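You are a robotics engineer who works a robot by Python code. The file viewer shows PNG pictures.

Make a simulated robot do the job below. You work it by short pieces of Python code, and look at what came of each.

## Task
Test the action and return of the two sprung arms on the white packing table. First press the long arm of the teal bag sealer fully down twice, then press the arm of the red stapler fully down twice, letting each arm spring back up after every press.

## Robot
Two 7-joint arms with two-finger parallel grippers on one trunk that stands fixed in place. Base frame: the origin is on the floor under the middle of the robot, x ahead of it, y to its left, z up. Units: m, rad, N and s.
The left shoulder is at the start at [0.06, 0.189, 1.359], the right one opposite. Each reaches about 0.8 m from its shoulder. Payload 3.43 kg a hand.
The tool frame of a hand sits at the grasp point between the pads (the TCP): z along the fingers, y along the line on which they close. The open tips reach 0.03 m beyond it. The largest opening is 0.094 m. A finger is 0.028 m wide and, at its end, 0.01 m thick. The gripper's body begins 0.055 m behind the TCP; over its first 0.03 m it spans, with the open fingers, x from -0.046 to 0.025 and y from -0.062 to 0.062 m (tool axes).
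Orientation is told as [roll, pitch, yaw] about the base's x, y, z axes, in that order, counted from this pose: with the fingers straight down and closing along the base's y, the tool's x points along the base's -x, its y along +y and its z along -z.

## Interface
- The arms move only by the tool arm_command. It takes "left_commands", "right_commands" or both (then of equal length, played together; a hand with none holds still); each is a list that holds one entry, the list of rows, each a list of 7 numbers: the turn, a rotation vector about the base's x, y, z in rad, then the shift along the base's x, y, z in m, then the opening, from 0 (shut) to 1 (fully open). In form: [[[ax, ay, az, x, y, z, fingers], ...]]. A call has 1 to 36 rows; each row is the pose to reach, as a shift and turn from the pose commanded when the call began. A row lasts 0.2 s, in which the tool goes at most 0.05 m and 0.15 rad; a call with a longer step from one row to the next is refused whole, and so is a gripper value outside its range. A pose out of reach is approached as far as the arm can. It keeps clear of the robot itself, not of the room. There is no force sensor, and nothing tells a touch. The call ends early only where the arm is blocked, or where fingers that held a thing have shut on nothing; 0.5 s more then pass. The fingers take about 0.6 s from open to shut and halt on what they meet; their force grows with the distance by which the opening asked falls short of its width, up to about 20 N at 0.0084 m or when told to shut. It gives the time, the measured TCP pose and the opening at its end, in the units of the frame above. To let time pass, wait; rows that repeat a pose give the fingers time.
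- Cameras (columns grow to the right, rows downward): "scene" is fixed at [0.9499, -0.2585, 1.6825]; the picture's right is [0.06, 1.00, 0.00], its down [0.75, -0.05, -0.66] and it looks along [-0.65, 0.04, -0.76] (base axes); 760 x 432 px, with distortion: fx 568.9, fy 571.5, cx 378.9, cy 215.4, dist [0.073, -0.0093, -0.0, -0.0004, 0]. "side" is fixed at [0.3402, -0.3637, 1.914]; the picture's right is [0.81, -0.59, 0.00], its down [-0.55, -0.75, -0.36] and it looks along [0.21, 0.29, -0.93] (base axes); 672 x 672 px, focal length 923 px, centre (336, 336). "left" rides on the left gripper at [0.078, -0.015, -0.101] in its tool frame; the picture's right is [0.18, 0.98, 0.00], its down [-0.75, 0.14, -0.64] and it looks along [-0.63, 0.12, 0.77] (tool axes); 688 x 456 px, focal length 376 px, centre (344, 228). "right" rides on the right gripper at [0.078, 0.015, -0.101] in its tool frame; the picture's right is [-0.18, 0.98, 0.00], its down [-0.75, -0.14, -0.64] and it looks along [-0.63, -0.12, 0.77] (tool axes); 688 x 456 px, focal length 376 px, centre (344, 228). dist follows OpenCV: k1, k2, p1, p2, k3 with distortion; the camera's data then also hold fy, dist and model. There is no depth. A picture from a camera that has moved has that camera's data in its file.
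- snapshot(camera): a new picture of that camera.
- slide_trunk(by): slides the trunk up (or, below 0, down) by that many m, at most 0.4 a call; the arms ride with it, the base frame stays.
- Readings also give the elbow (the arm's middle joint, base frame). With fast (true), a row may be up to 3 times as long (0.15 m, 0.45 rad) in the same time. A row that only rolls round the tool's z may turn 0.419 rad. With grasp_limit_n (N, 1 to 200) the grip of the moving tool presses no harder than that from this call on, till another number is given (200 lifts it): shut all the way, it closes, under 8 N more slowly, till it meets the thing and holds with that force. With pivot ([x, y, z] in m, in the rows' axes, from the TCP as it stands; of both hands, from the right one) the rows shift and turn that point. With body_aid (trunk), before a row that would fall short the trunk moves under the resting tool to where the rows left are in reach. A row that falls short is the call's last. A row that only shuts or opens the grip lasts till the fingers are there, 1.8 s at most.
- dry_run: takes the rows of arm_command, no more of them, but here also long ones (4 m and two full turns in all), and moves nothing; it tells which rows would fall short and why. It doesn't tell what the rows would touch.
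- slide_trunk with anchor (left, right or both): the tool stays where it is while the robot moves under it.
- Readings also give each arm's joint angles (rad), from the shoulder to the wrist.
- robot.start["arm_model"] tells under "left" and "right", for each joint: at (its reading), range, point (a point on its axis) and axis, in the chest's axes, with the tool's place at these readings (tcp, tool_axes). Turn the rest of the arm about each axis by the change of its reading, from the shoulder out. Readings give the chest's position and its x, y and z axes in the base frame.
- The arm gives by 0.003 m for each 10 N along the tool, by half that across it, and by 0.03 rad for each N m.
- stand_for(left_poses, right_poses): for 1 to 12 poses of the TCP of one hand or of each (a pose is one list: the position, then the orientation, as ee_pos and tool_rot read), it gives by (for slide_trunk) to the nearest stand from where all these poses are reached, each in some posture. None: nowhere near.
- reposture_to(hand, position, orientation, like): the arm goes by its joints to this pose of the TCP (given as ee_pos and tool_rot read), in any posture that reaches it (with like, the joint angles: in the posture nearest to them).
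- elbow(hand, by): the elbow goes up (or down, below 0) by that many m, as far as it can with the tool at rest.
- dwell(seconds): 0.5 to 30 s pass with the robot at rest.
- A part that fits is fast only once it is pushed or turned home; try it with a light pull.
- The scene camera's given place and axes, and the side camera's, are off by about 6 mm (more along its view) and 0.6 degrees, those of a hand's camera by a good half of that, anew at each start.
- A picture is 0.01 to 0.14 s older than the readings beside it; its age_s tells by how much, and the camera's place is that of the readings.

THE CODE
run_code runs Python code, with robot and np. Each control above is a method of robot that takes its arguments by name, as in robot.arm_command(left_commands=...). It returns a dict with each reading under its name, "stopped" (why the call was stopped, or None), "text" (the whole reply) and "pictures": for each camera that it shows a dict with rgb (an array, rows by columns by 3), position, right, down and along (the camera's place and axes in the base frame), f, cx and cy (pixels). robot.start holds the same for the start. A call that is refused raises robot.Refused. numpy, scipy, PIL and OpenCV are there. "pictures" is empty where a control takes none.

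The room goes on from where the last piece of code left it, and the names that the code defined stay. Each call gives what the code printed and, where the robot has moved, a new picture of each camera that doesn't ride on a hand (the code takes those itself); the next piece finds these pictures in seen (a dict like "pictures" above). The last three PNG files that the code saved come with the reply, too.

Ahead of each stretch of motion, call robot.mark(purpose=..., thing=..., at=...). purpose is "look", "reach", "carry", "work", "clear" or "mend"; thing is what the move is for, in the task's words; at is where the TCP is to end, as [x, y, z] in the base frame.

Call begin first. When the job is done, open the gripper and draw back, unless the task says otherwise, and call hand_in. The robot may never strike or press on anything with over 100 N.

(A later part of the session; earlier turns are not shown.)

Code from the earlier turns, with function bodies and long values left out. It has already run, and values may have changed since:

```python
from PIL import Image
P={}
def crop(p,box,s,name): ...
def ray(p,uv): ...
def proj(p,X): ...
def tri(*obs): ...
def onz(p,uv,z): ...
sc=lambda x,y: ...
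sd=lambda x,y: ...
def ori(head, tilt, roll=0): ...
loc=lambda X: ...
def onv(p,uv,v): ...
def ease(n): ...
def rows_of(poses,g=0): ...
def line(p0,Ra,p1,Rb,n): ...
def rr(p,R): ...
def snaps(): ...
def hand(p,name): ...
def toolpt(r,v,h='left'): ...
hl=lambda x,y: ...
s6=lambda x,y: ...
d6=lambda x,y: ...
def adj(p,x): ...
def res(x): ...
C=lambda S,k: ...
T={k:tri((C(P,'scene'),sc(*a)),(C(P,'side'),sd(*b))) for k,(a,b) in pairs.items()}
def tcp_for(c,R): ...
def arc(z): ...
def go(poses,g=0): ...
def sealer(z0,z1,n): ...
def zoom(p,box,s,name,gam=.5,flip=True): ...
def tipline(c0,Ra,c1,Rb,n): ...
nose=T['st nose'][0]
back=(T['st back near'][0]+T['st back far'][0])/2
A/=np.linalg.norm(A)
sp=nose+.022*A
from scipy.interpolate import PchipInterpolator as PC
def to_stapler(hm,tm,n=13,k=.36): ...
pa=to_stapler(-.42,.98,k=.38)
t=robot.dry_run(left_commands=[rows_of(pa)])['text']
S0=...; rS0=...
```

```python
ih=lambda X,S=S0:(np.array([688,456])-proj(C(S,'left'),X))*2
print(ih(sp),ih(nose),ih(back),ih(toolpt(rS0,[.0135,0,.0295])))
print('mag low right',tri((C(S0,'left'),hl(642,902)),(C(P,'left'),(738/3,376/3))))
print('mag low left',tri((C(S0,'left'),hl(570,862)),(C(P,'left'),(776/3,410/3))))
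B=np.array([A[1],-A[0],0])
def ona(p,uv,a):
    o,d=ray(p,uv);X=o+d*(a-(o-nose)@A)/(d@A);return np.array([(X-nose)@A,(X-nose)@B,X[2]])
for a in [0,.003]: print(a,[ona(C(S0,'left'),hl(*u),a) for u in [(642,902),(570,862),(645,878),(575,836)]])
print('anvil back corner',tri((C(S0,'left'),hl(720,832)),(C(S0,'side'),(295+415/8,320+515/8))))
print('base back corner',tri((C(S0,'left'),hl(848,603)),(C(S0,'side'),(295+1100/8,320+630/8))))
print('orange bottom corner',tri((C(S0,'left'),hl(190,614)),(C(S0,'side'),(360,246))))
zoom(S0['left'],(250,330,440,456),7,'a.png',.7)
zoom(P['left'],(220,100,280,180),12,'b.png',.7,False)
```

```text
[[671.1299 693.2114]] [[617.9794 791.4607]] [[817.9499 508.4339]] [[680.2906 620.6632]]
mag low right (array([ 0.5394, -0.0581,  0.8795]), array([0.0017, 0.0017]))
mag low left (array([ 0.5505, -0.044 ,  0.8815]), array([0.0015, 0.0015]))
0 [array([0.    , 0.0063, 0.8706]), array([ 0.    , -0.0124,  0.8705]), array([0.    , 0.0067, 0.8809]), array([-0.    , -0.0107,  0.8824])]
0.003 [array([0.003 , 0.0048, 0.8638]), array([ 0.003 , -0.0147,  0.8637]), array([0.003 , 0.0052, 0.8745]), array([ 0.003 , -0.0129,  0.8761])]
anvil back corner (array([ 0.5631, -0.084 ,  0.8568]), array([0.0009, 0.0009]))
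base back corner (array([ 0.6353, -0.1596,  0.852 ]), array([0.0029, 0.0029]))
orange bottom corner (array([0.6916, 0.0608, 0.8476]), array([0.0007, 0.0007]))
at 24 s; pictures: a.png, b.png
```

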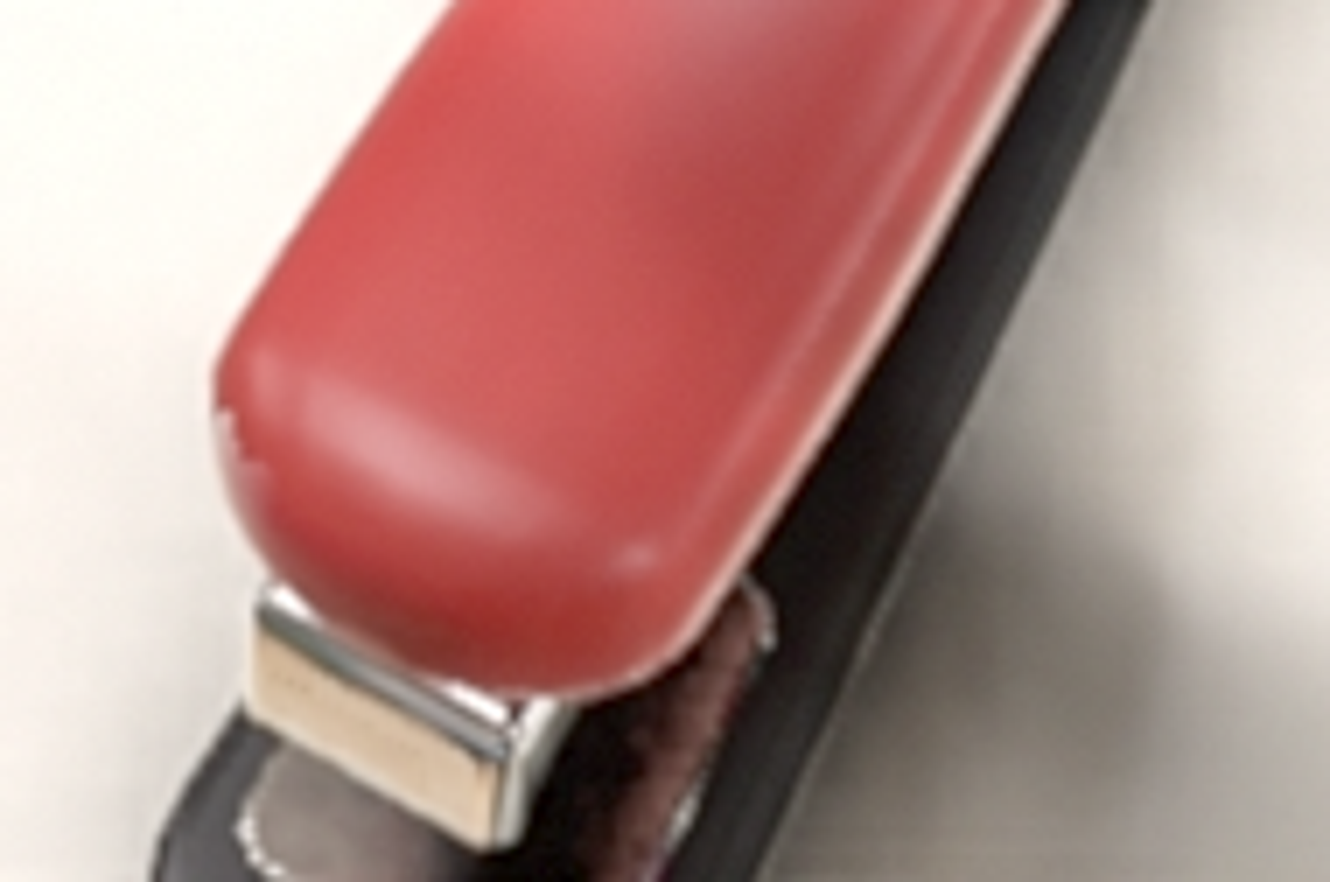

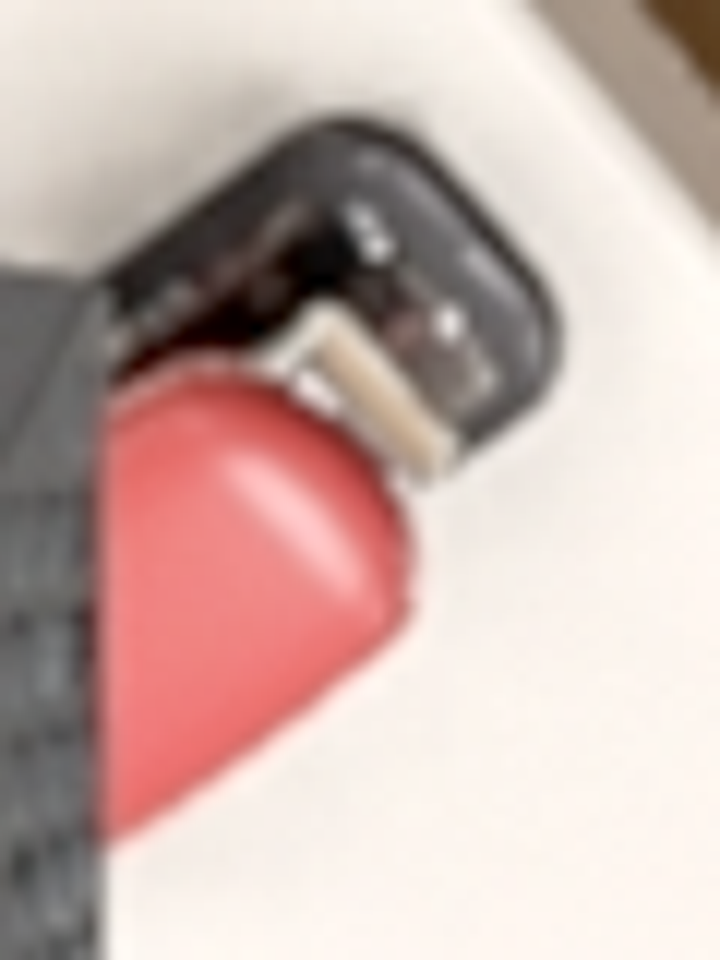

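```python
RT=ori(-.5,.3)
def st(z): return np.r_[sp[:2]+[.0009,.0009]-A[:2]*.004*np.clip((.912-z)/.02,0,1),z]
def stap(z0,z1,n): return [(tcp_for(st(z0+(z1-z0)*t),RT),RT) for t in ease(n)]
def views(S):
    zoom(S['left'],(240,270,460,456),6,'a.png',.7); crop(S['scene'],(410,305,540,432),8,'b.png'); crop(S['side'],(295,320,455,420),8,'c.png')
pa=stap(.935,.887,5)
t=robot.dry_run(left_commands=[rows_of(pa)])['text'];print(t)
if t.startswith('every'):
    robot.mark(purpose='work',thing='arm of the red stapler',at=pa[-1][0].tolist())
    r=go(pa); S1=snaps(); views(S1)
```

```text
every row is in reach
t 25.1 stopped None tip [ 0.5629 -0.065   0.8929] dev [-0.0004  0.0009  0.0059] rot [-0.0043 -0.0079 -0.002 ] [-0.459, 1.185, -0.152, 1.395, 0.031, 0.405, -0.068] [-0.0004, -0.0012, 1.1908]
at 25 s; pictures: scene, side, a.png, b.png, c.png
```

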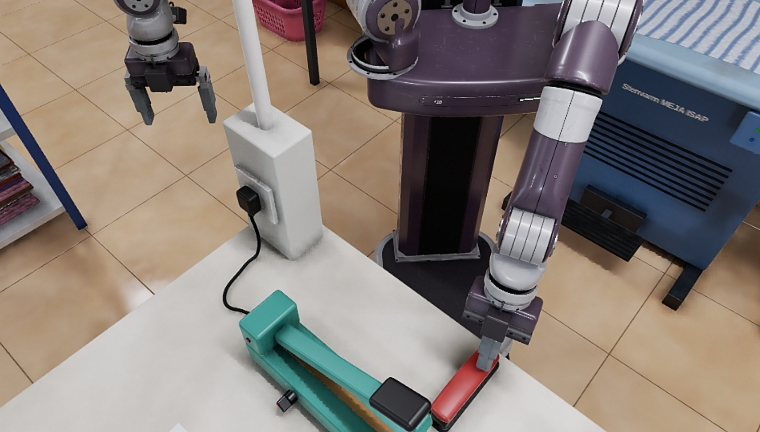

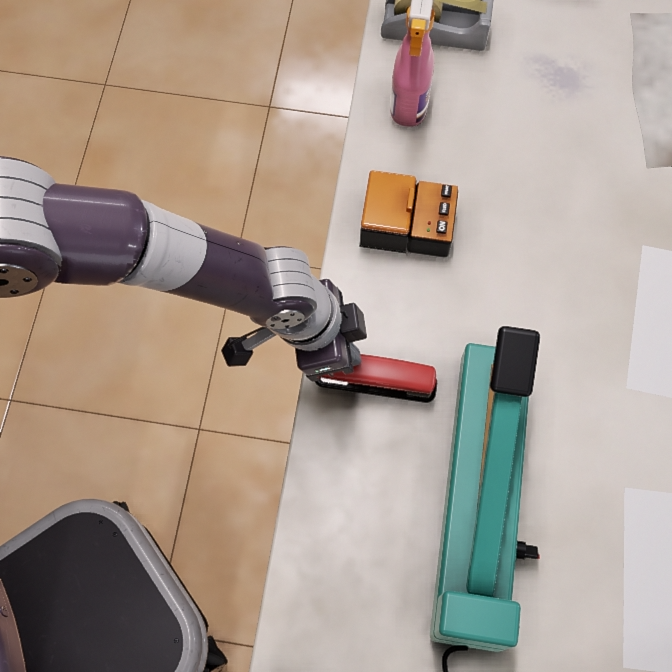

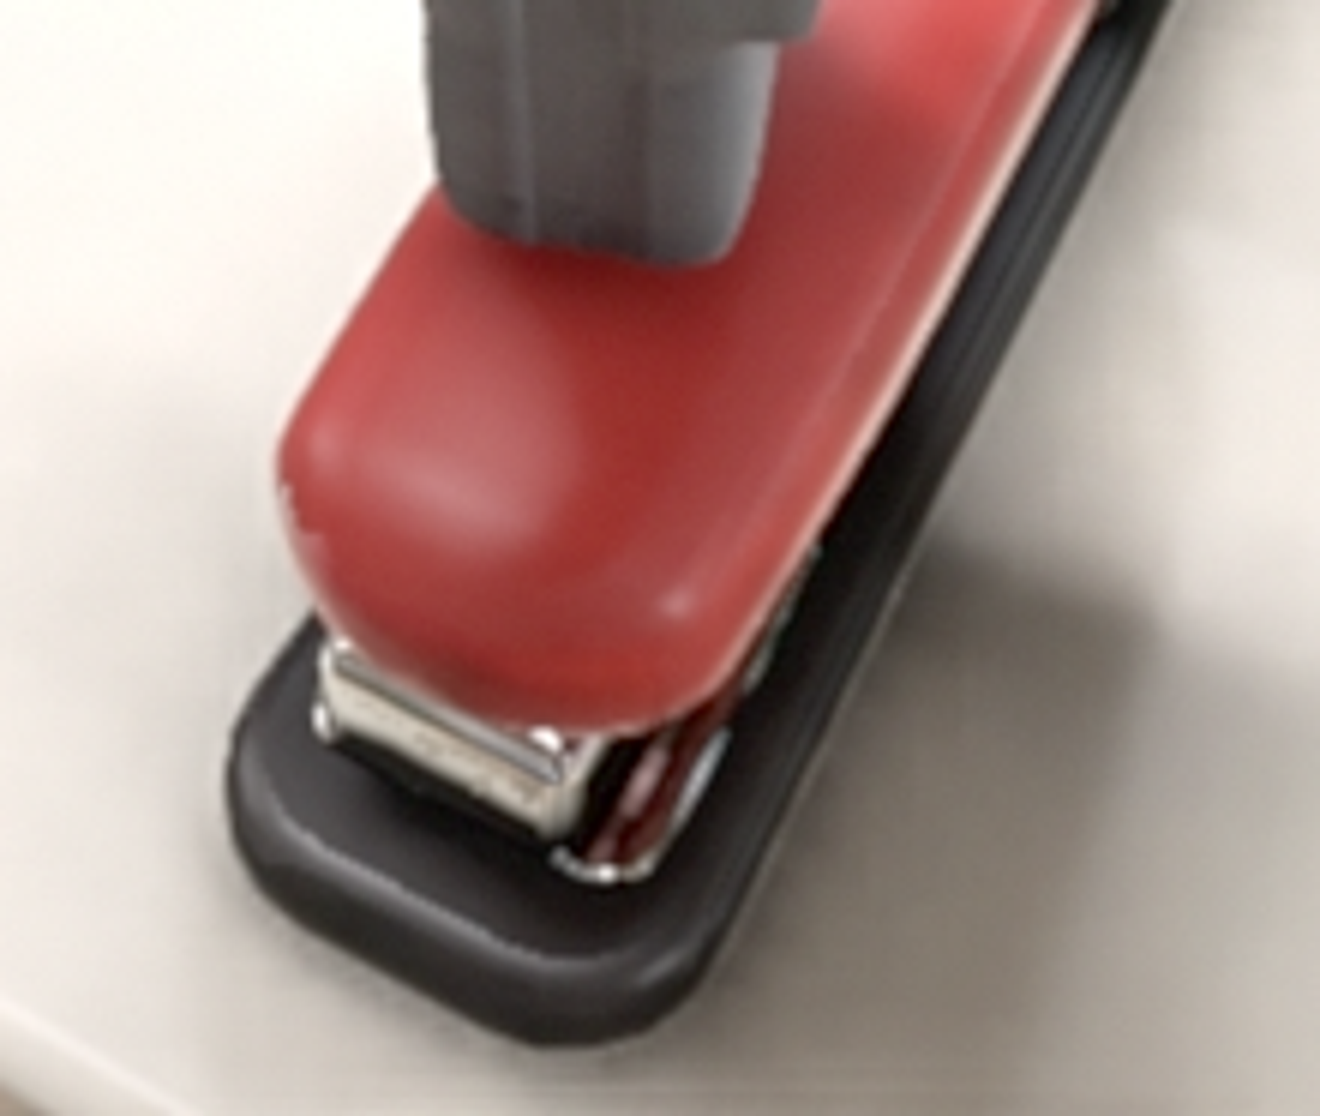

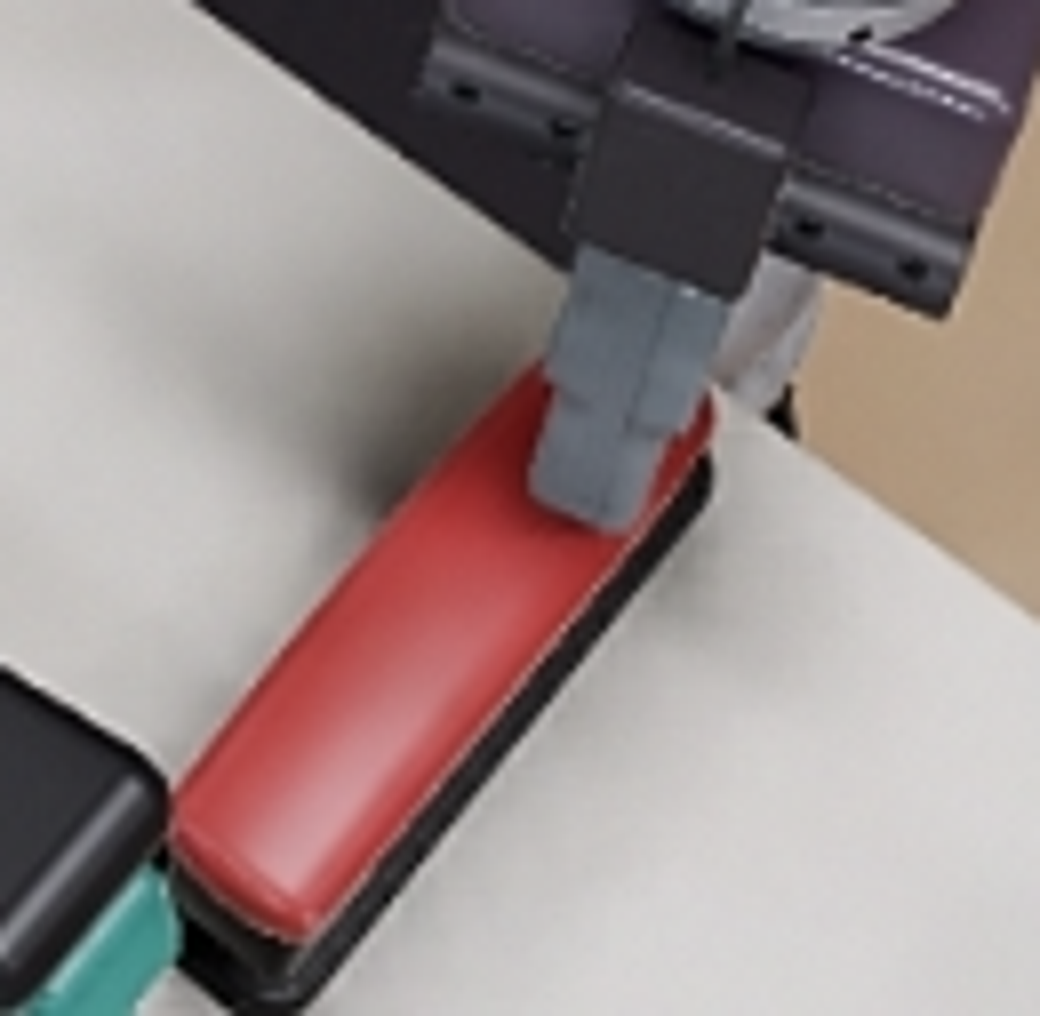

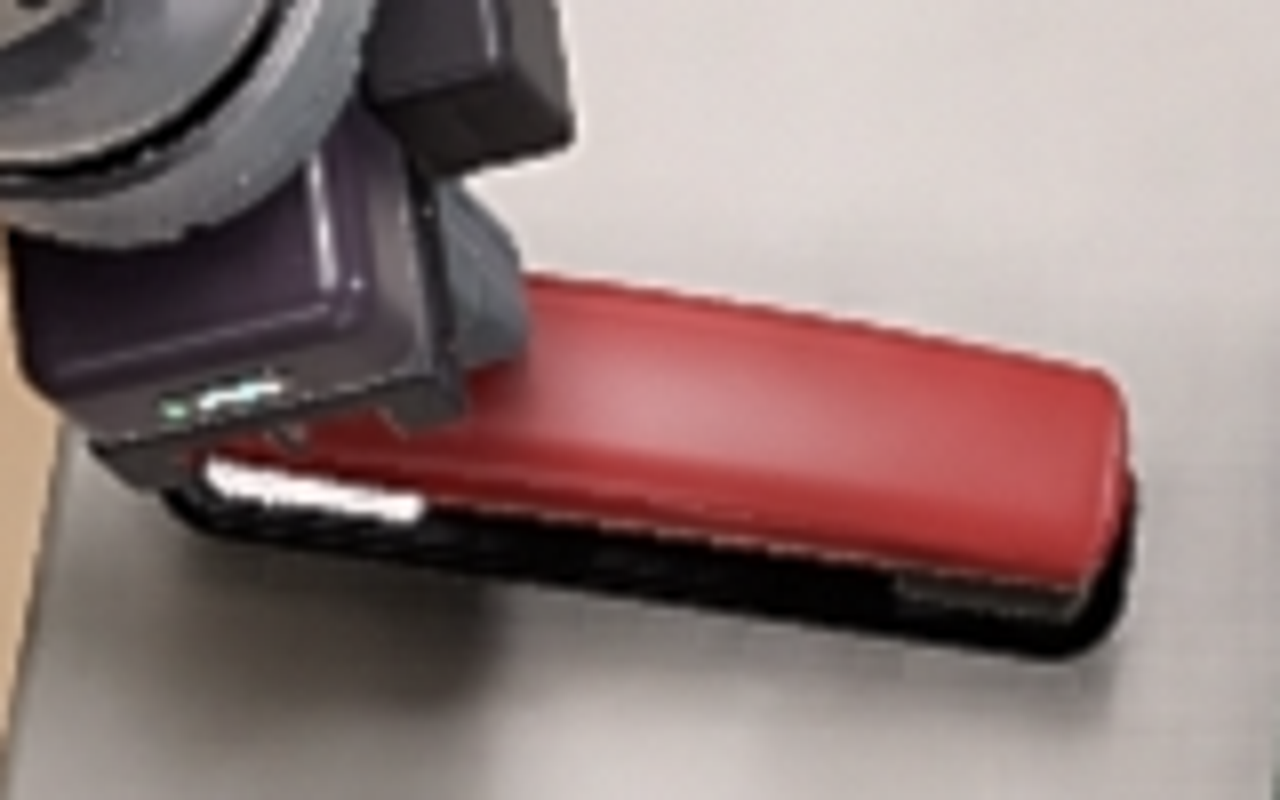

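```python
pa=stap(.887,.881,2)
robot.mark(purpose='work',thing='arm of the red stapler',at=pa[-1][0].tolist())
r=go(pa); S1b=snaps(); views(S1b)
```

```text
t 25.7 stopped None tip [ 0.5629 -0.0651  0.8927] dev [-0.0005  0.0009  0.0117] rot [-0.0049 -0.011   0.0003] [-0.459, 1.189, -0.152, 1.389, 0.031, 0.403, -0.068] [-0.0017, -0.0009, 1.1921]
at 26 s; pictures: scene, side, a.png, b.png, c.png
```

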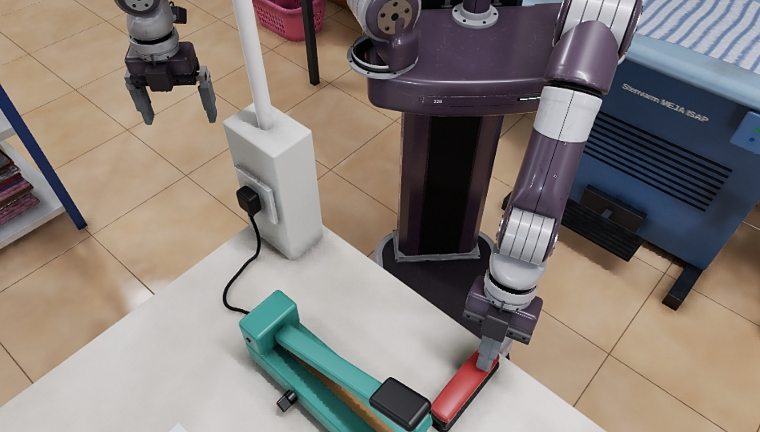

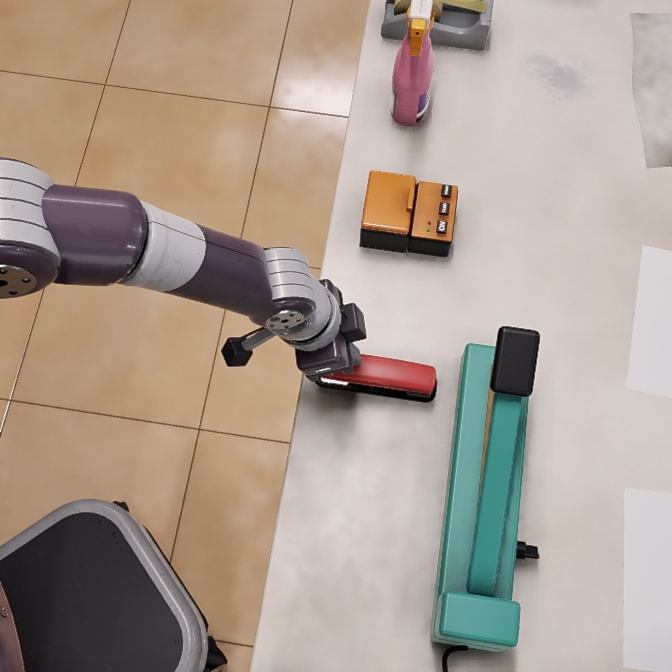

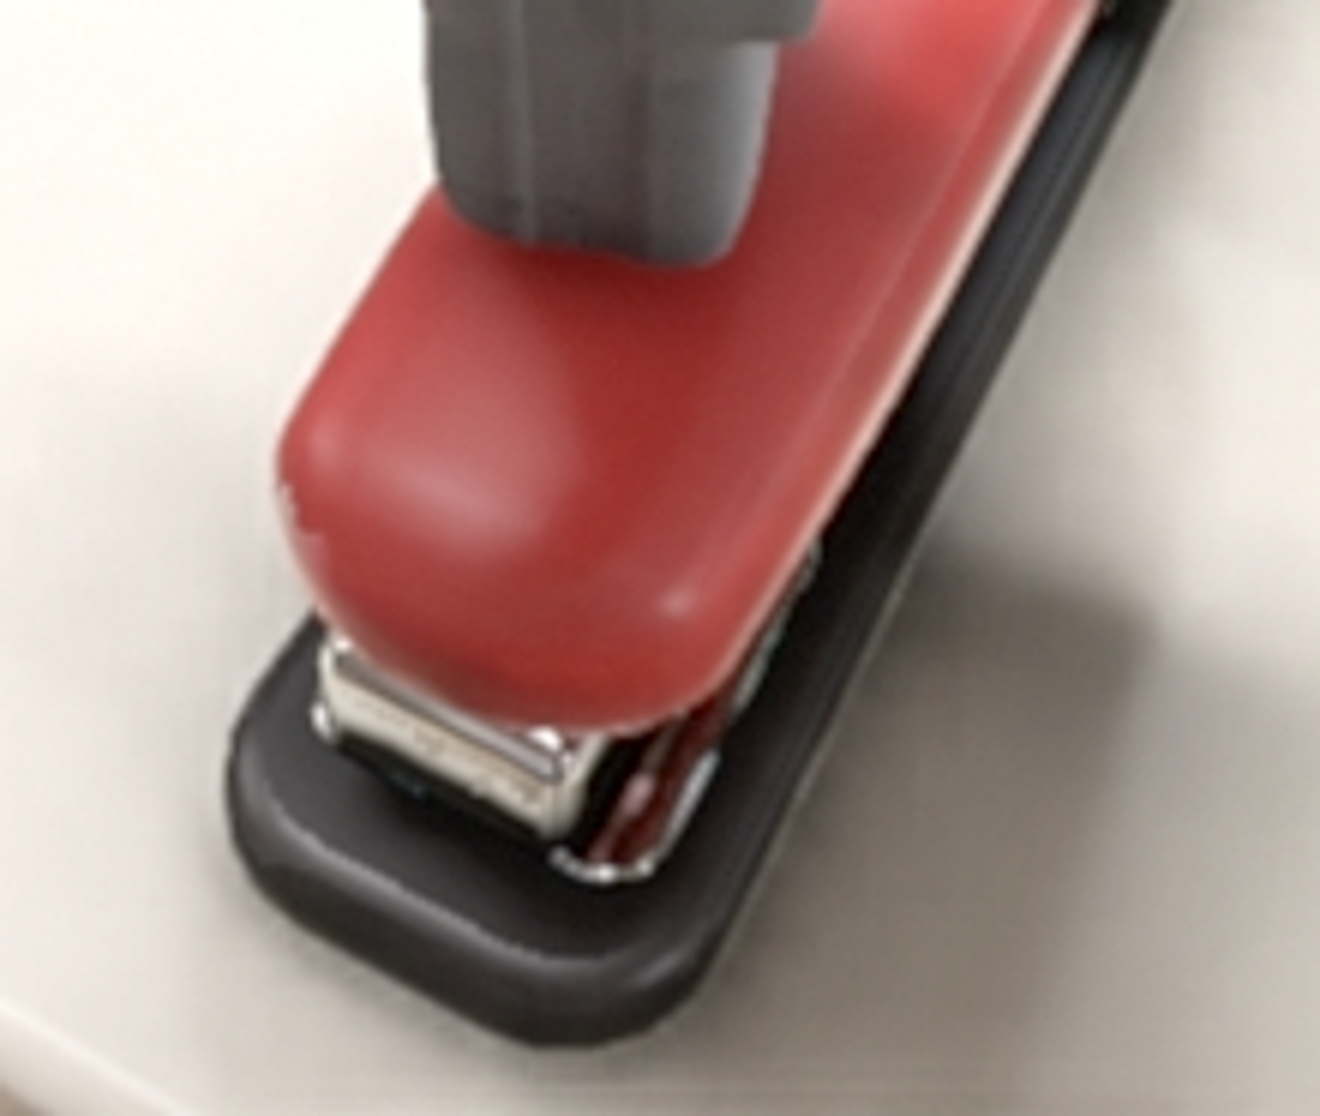

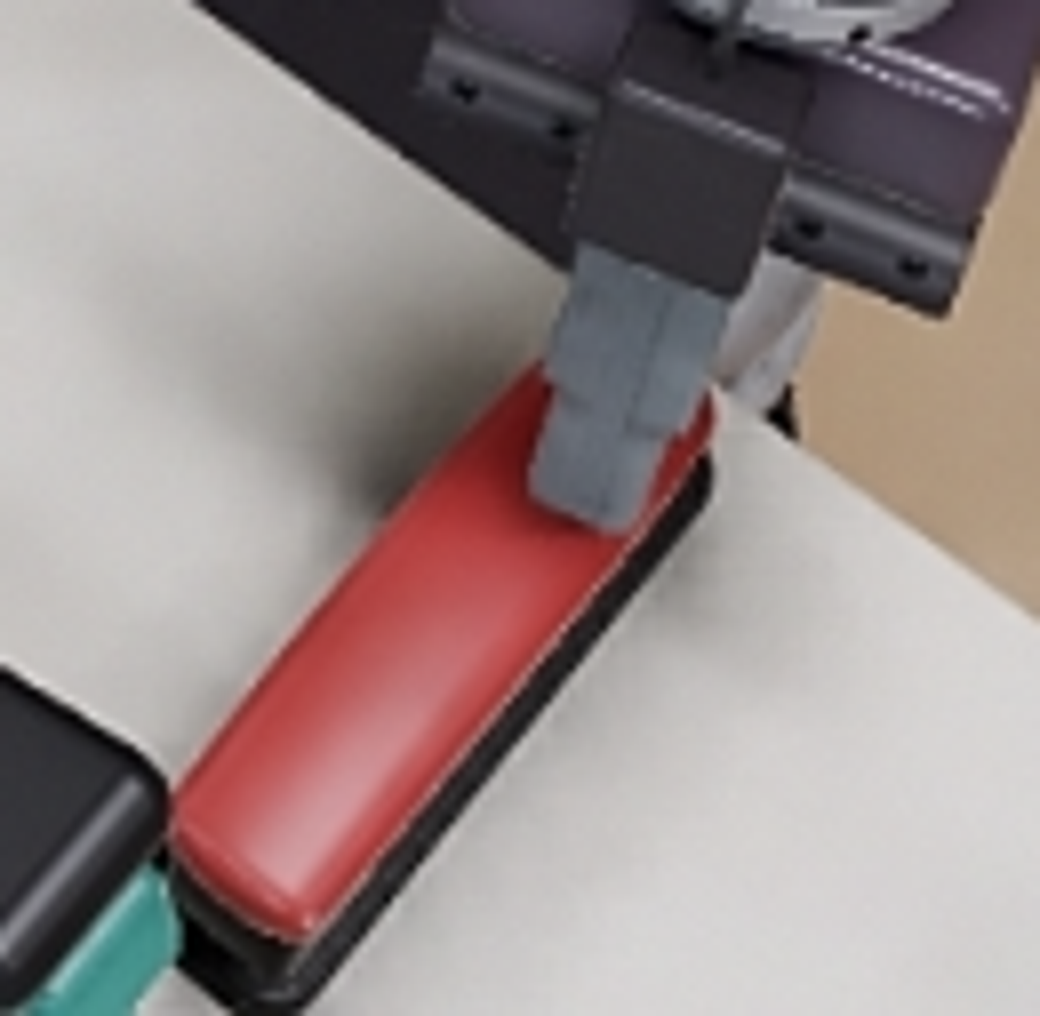

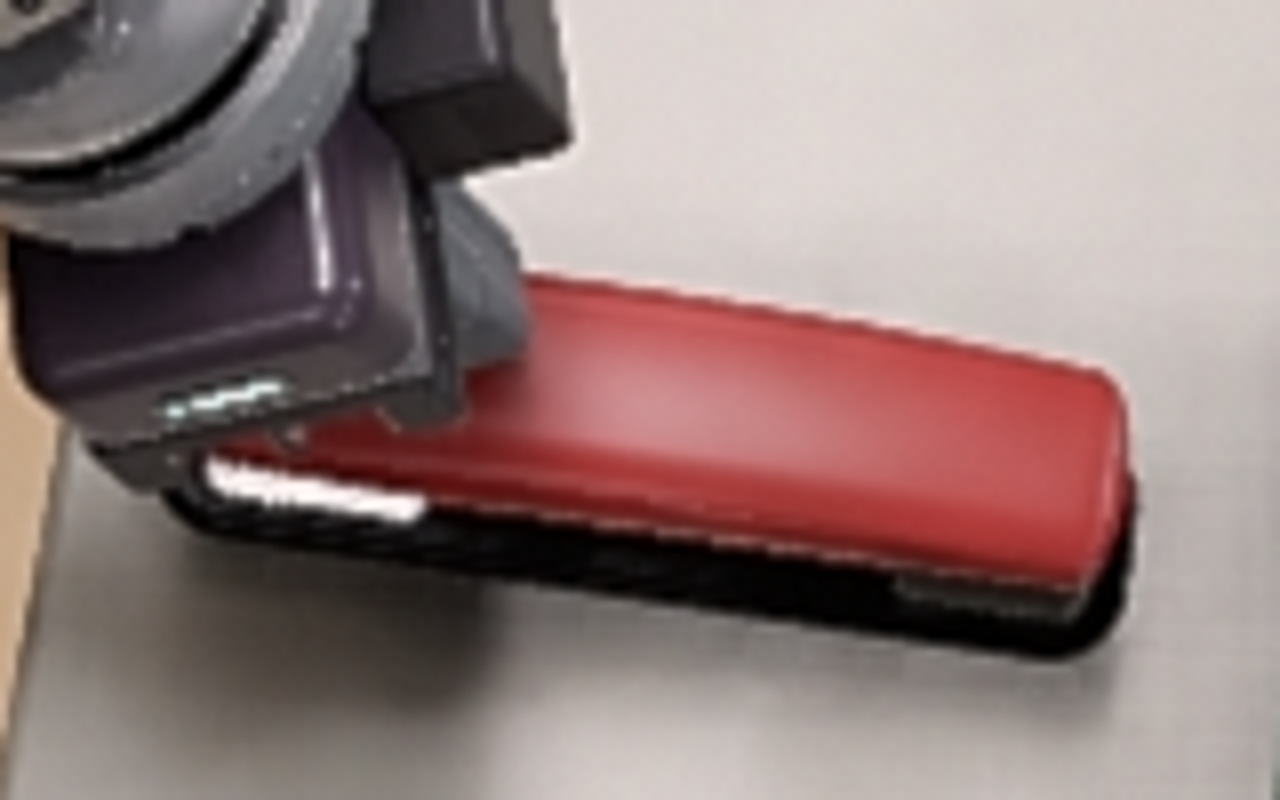

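```python
pa=stap(.881,.932,4)
robot.mark(purpose='clear',thing='arm of the red stapler',at=pa[-1][0].tolist())
r=go(pa); S2=snaps(); views(S2)
```

```text
t 27.0 stopped None tip [ 0.5669 -0.0679  0.9323] dev [0.001  0.0008 0.0003] rot [-0.0019 -0.0035 -0.001 ] [-0.463, 1.115, -0.169, 1.401, 0.024, 0.489, -0.056] [0.002, -0.0022, 1.1902]
at 27 s; pictures: scene, side, a.png, b.png, c.png
```

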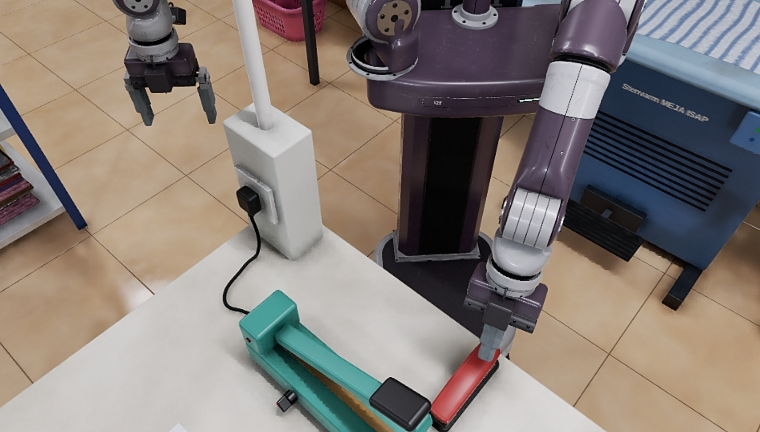

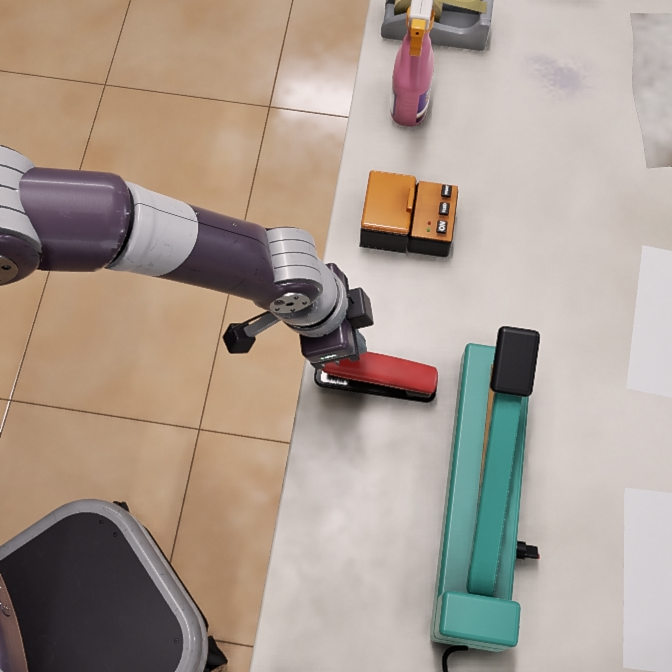

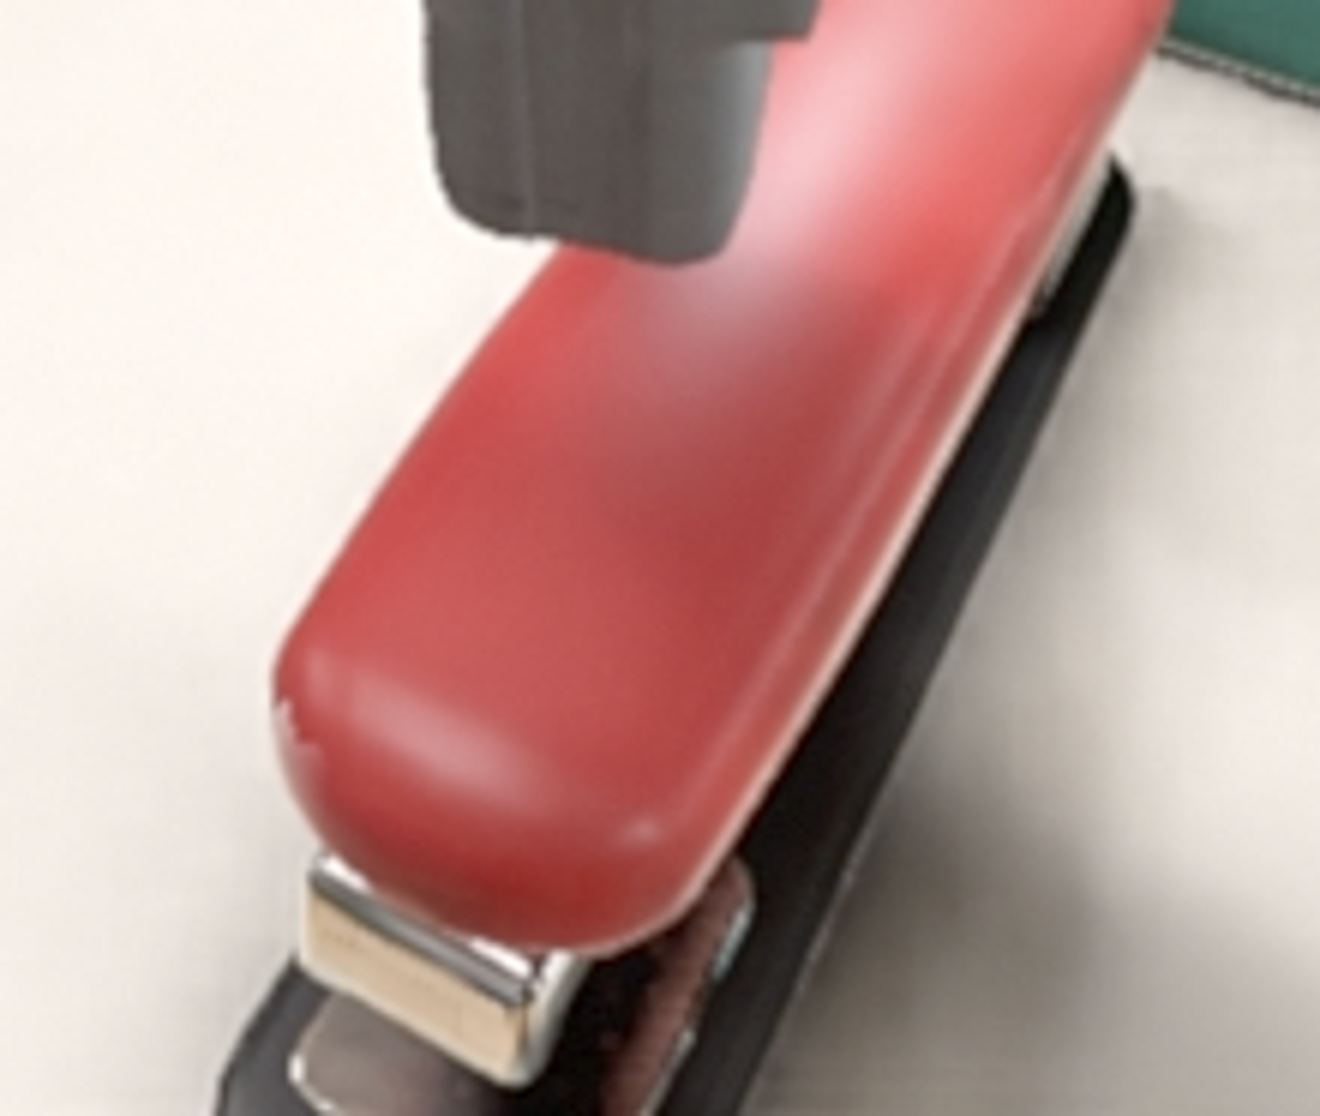

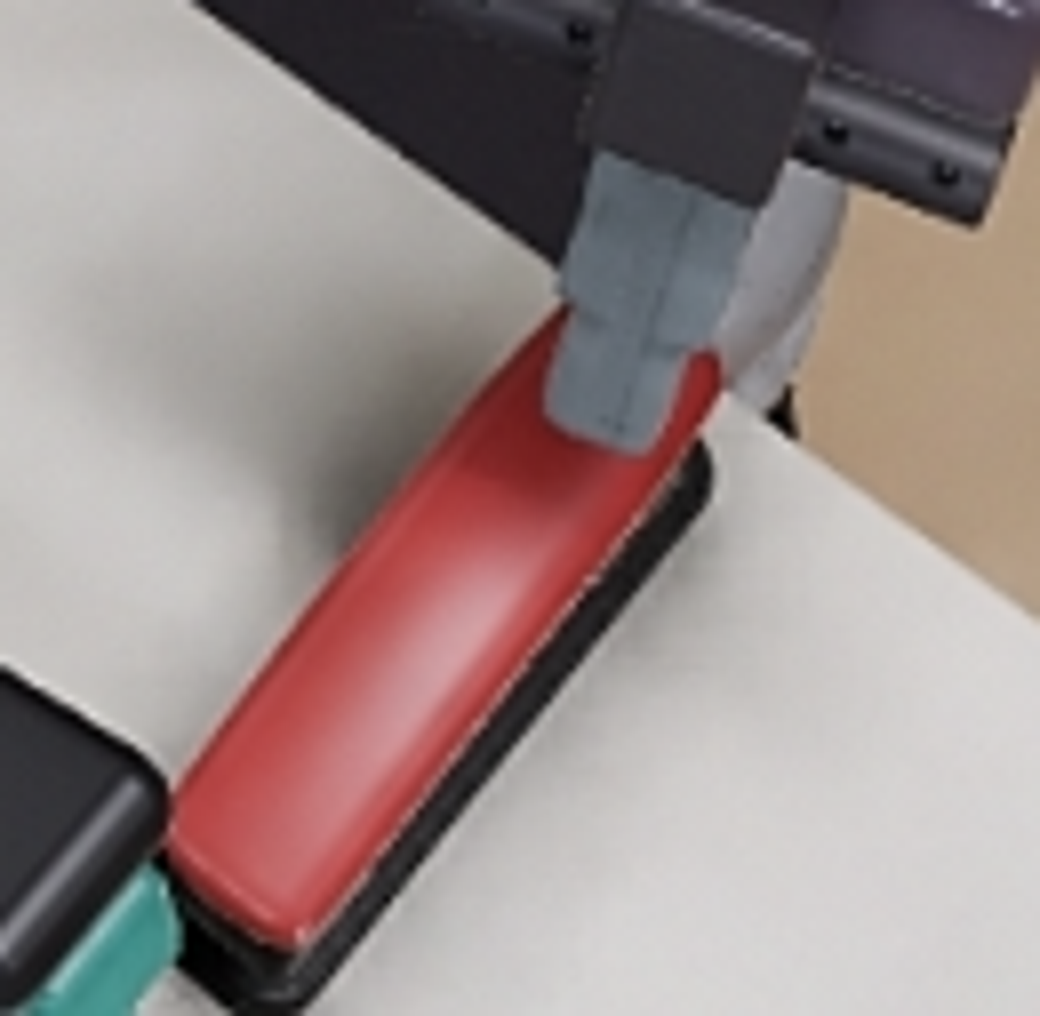

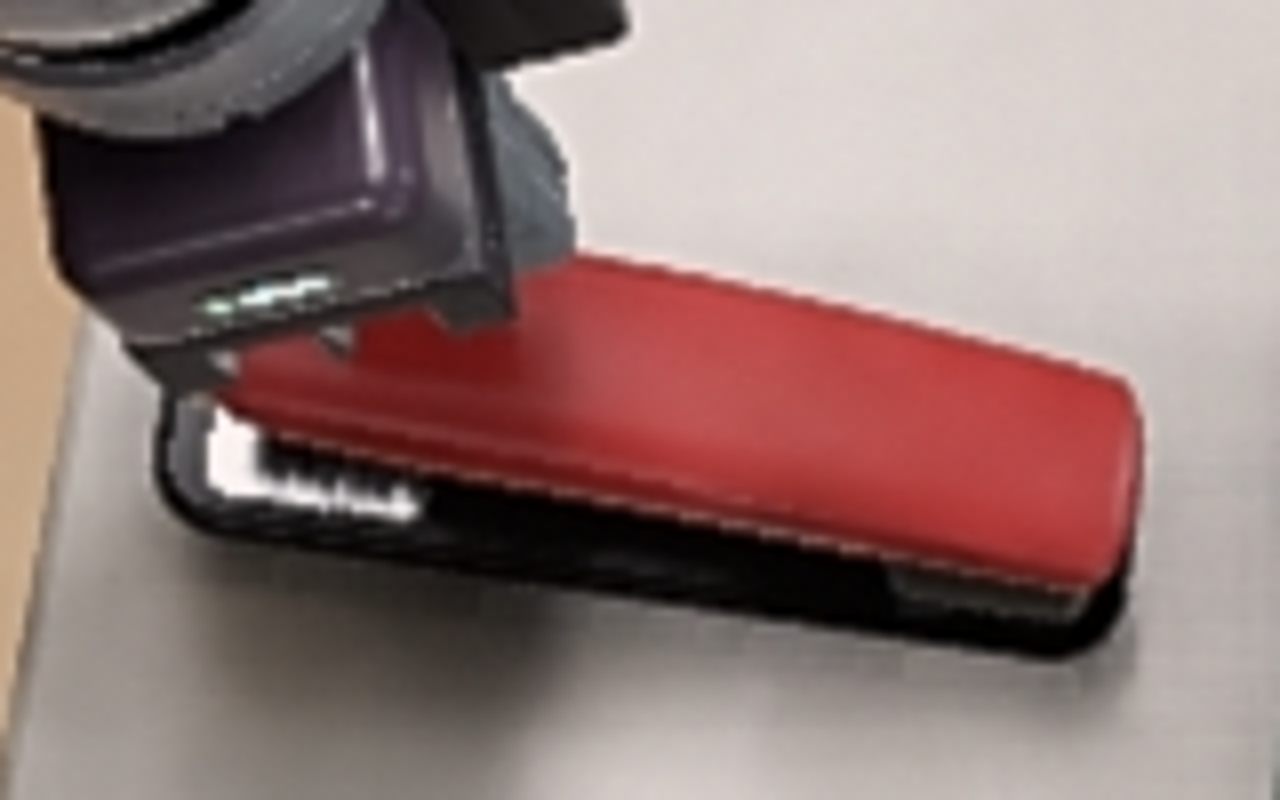

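```python
pa=stap(.932,.883,5)
robot.mark(purpose='work',thing='arm of the red stapler',at=pa[-1][0].tolist())
r=go(pa); S3=snaps(); zoom(S3['left'],(240,270,460,456),6,'a.png',.7)
c0=st(.883);c1=np.array([.47,-.01,1.06]);n=8
out=[]
for e in ease(n):
    c=c0+(c1-c0)*np.clip((e-.2)/.8,0,1)**1.5; c[2]=c0[2]+(c1[2]-c0[2])*e; out.append((tcp_for(c,RT),RT))
gout=[0,0,0,.25,.55,.85,1,1]
print(robot.dry_run(left_commands=[rows_of(out,gout)])['text'],np.linalg.norm(np.diff([p for p,_ in out],axis=0),axis=1))
```

```text
t 28.3 stopped None tip [ 0.5644 -0.0628  0.893 ] dev [0.001  0.0031 0.01  ] rot [-0.0037 -0.0128 -0.0011] [-0.459, 1.178, -0.131, 1.381, 0.028, 0.403, -0.065] [-0.0013, -0.0005, 1.1915]
every row is in reach [0.0192 0.0292 0.0391 0.0435 0.04   0.0282 0.0102]
at 28 s; pictures: scene, side, a.png
```

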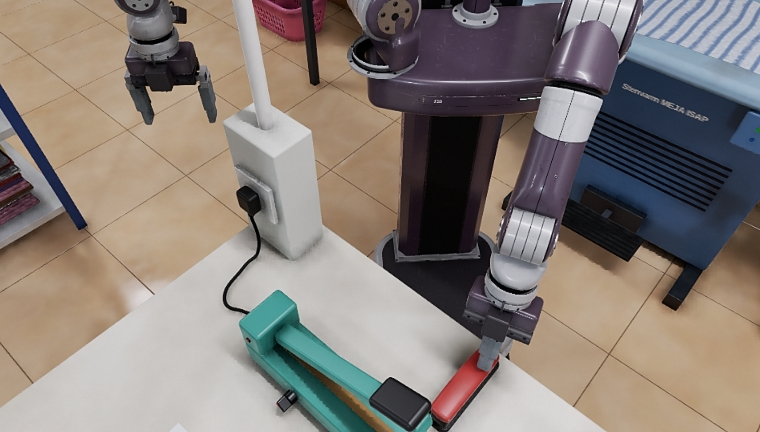

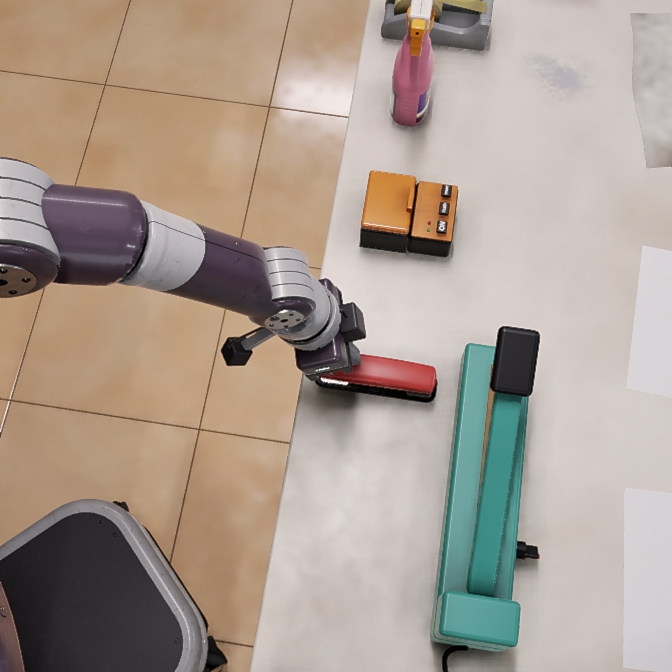

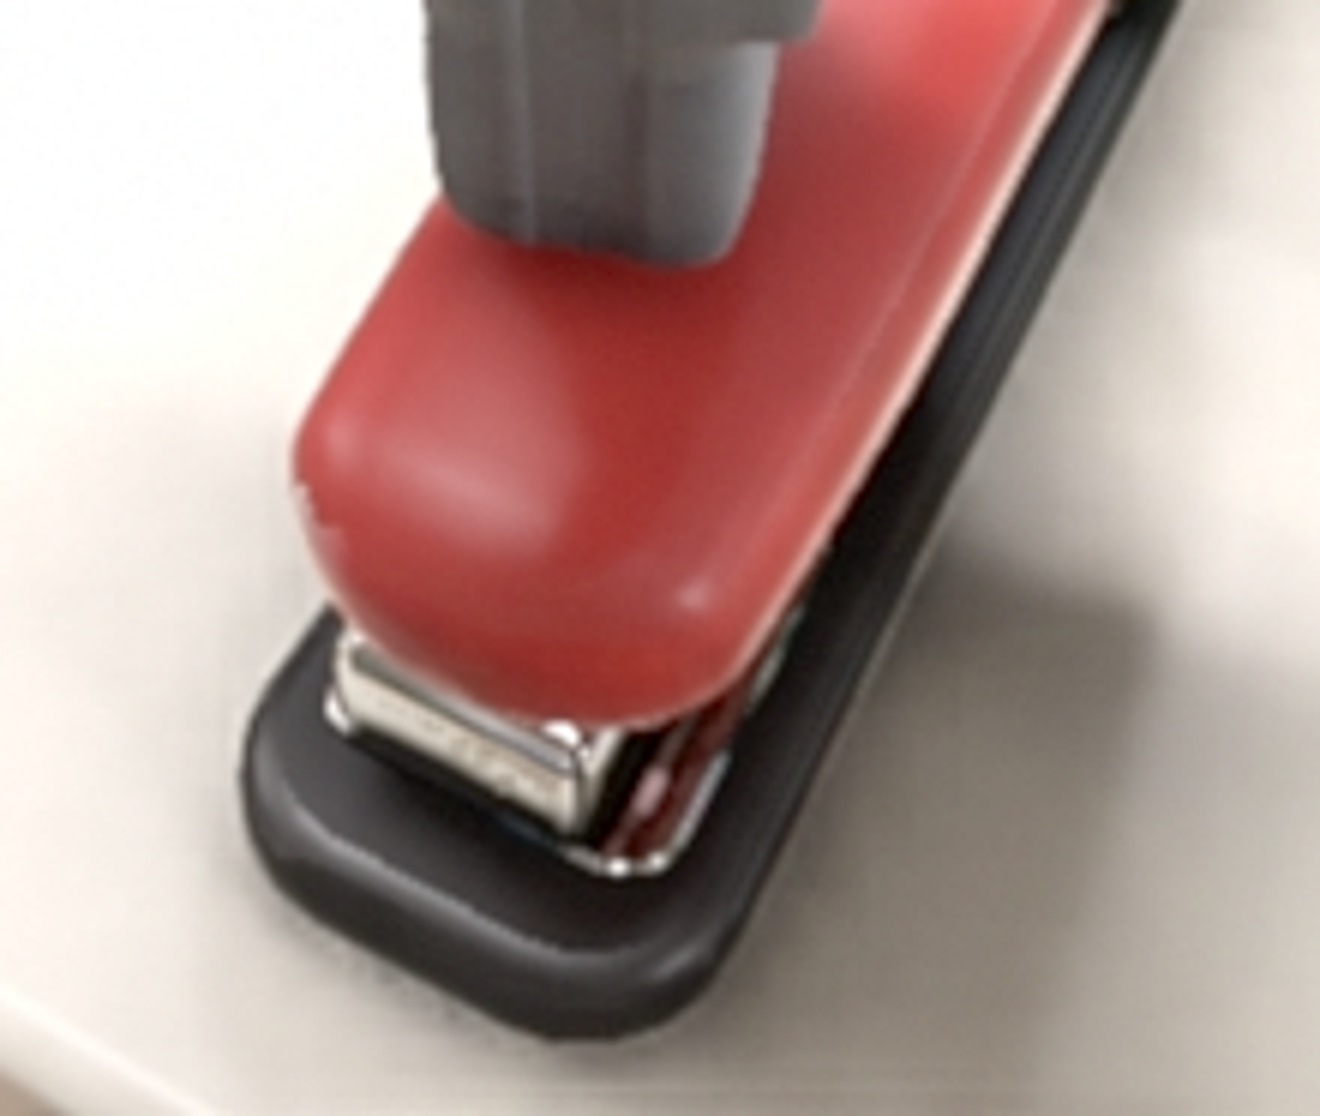

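```python
robot.mark(purpose='clear',thing='arm of the red stapler',at=out[-1][0].tolist())
r=go(out,gout); print(r['text']); E=snaps()
Image.fromarray(np.hstack([P['side']['rgb'][:,280:600],E['side']['rgb'][:,280:600]])).resize((1088,1142)).save('a.png')
Image.fromarray(np.vstack([P['scene']['rgb'][272:,220:520],E['scene']['rgb'][272:,220:520]])).resize((900,960)).save('b.png')
```

```text
t 30.2 stopped None tip [ 0.4712 -0.0075  1.0595] dev [ 0.0011  0.0026 -0.0005] rot [-0.0026 -0.0008 -0.0006] [-0.435, 0.552, -0.112, 1.918, 0.047, 0.482, -0.103] [0.0006, -0.0016, 1.1909]
t: 30.2
left_ee_pos: [0.4748, -0.0094, 1.0917]
left_tool_rot: [-0.002, -0.302, -0.5]
left_finger_gap: 0.0937
left_joint angles: [-0.435, 0.552, -0.112, 1.918, 0.047, 0.482, -0.103]
left_elbow: [0.225, 0.1131, 1.4519]
right_ee_pos: [0.1673, -0.5408, 1.0729]
right_tool_rot: [0.002, 0.001, 0.001]
right_finger_gap: 0.0939
right_joint angles: [1.276, 0.29, 0.286, 1.834, -0.002, 0.731, -1.274]
right_elbow: [0.1072, -0.343, 1.4588]
left joints allow a turn about the tool's z of: [2.793, -3.142]
trunk travel left (down, up): [-0.767, 0.223]
chest position: [0.0006, -0.0016, 1.1909]
chest axes: [[1.0, 0.0, -0.0008], [0.0, 1.0, 0.0015], [0.0008, -0.0015, 1.0]]
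at 30 s; pictures: scene, side, a.png, b.png
```

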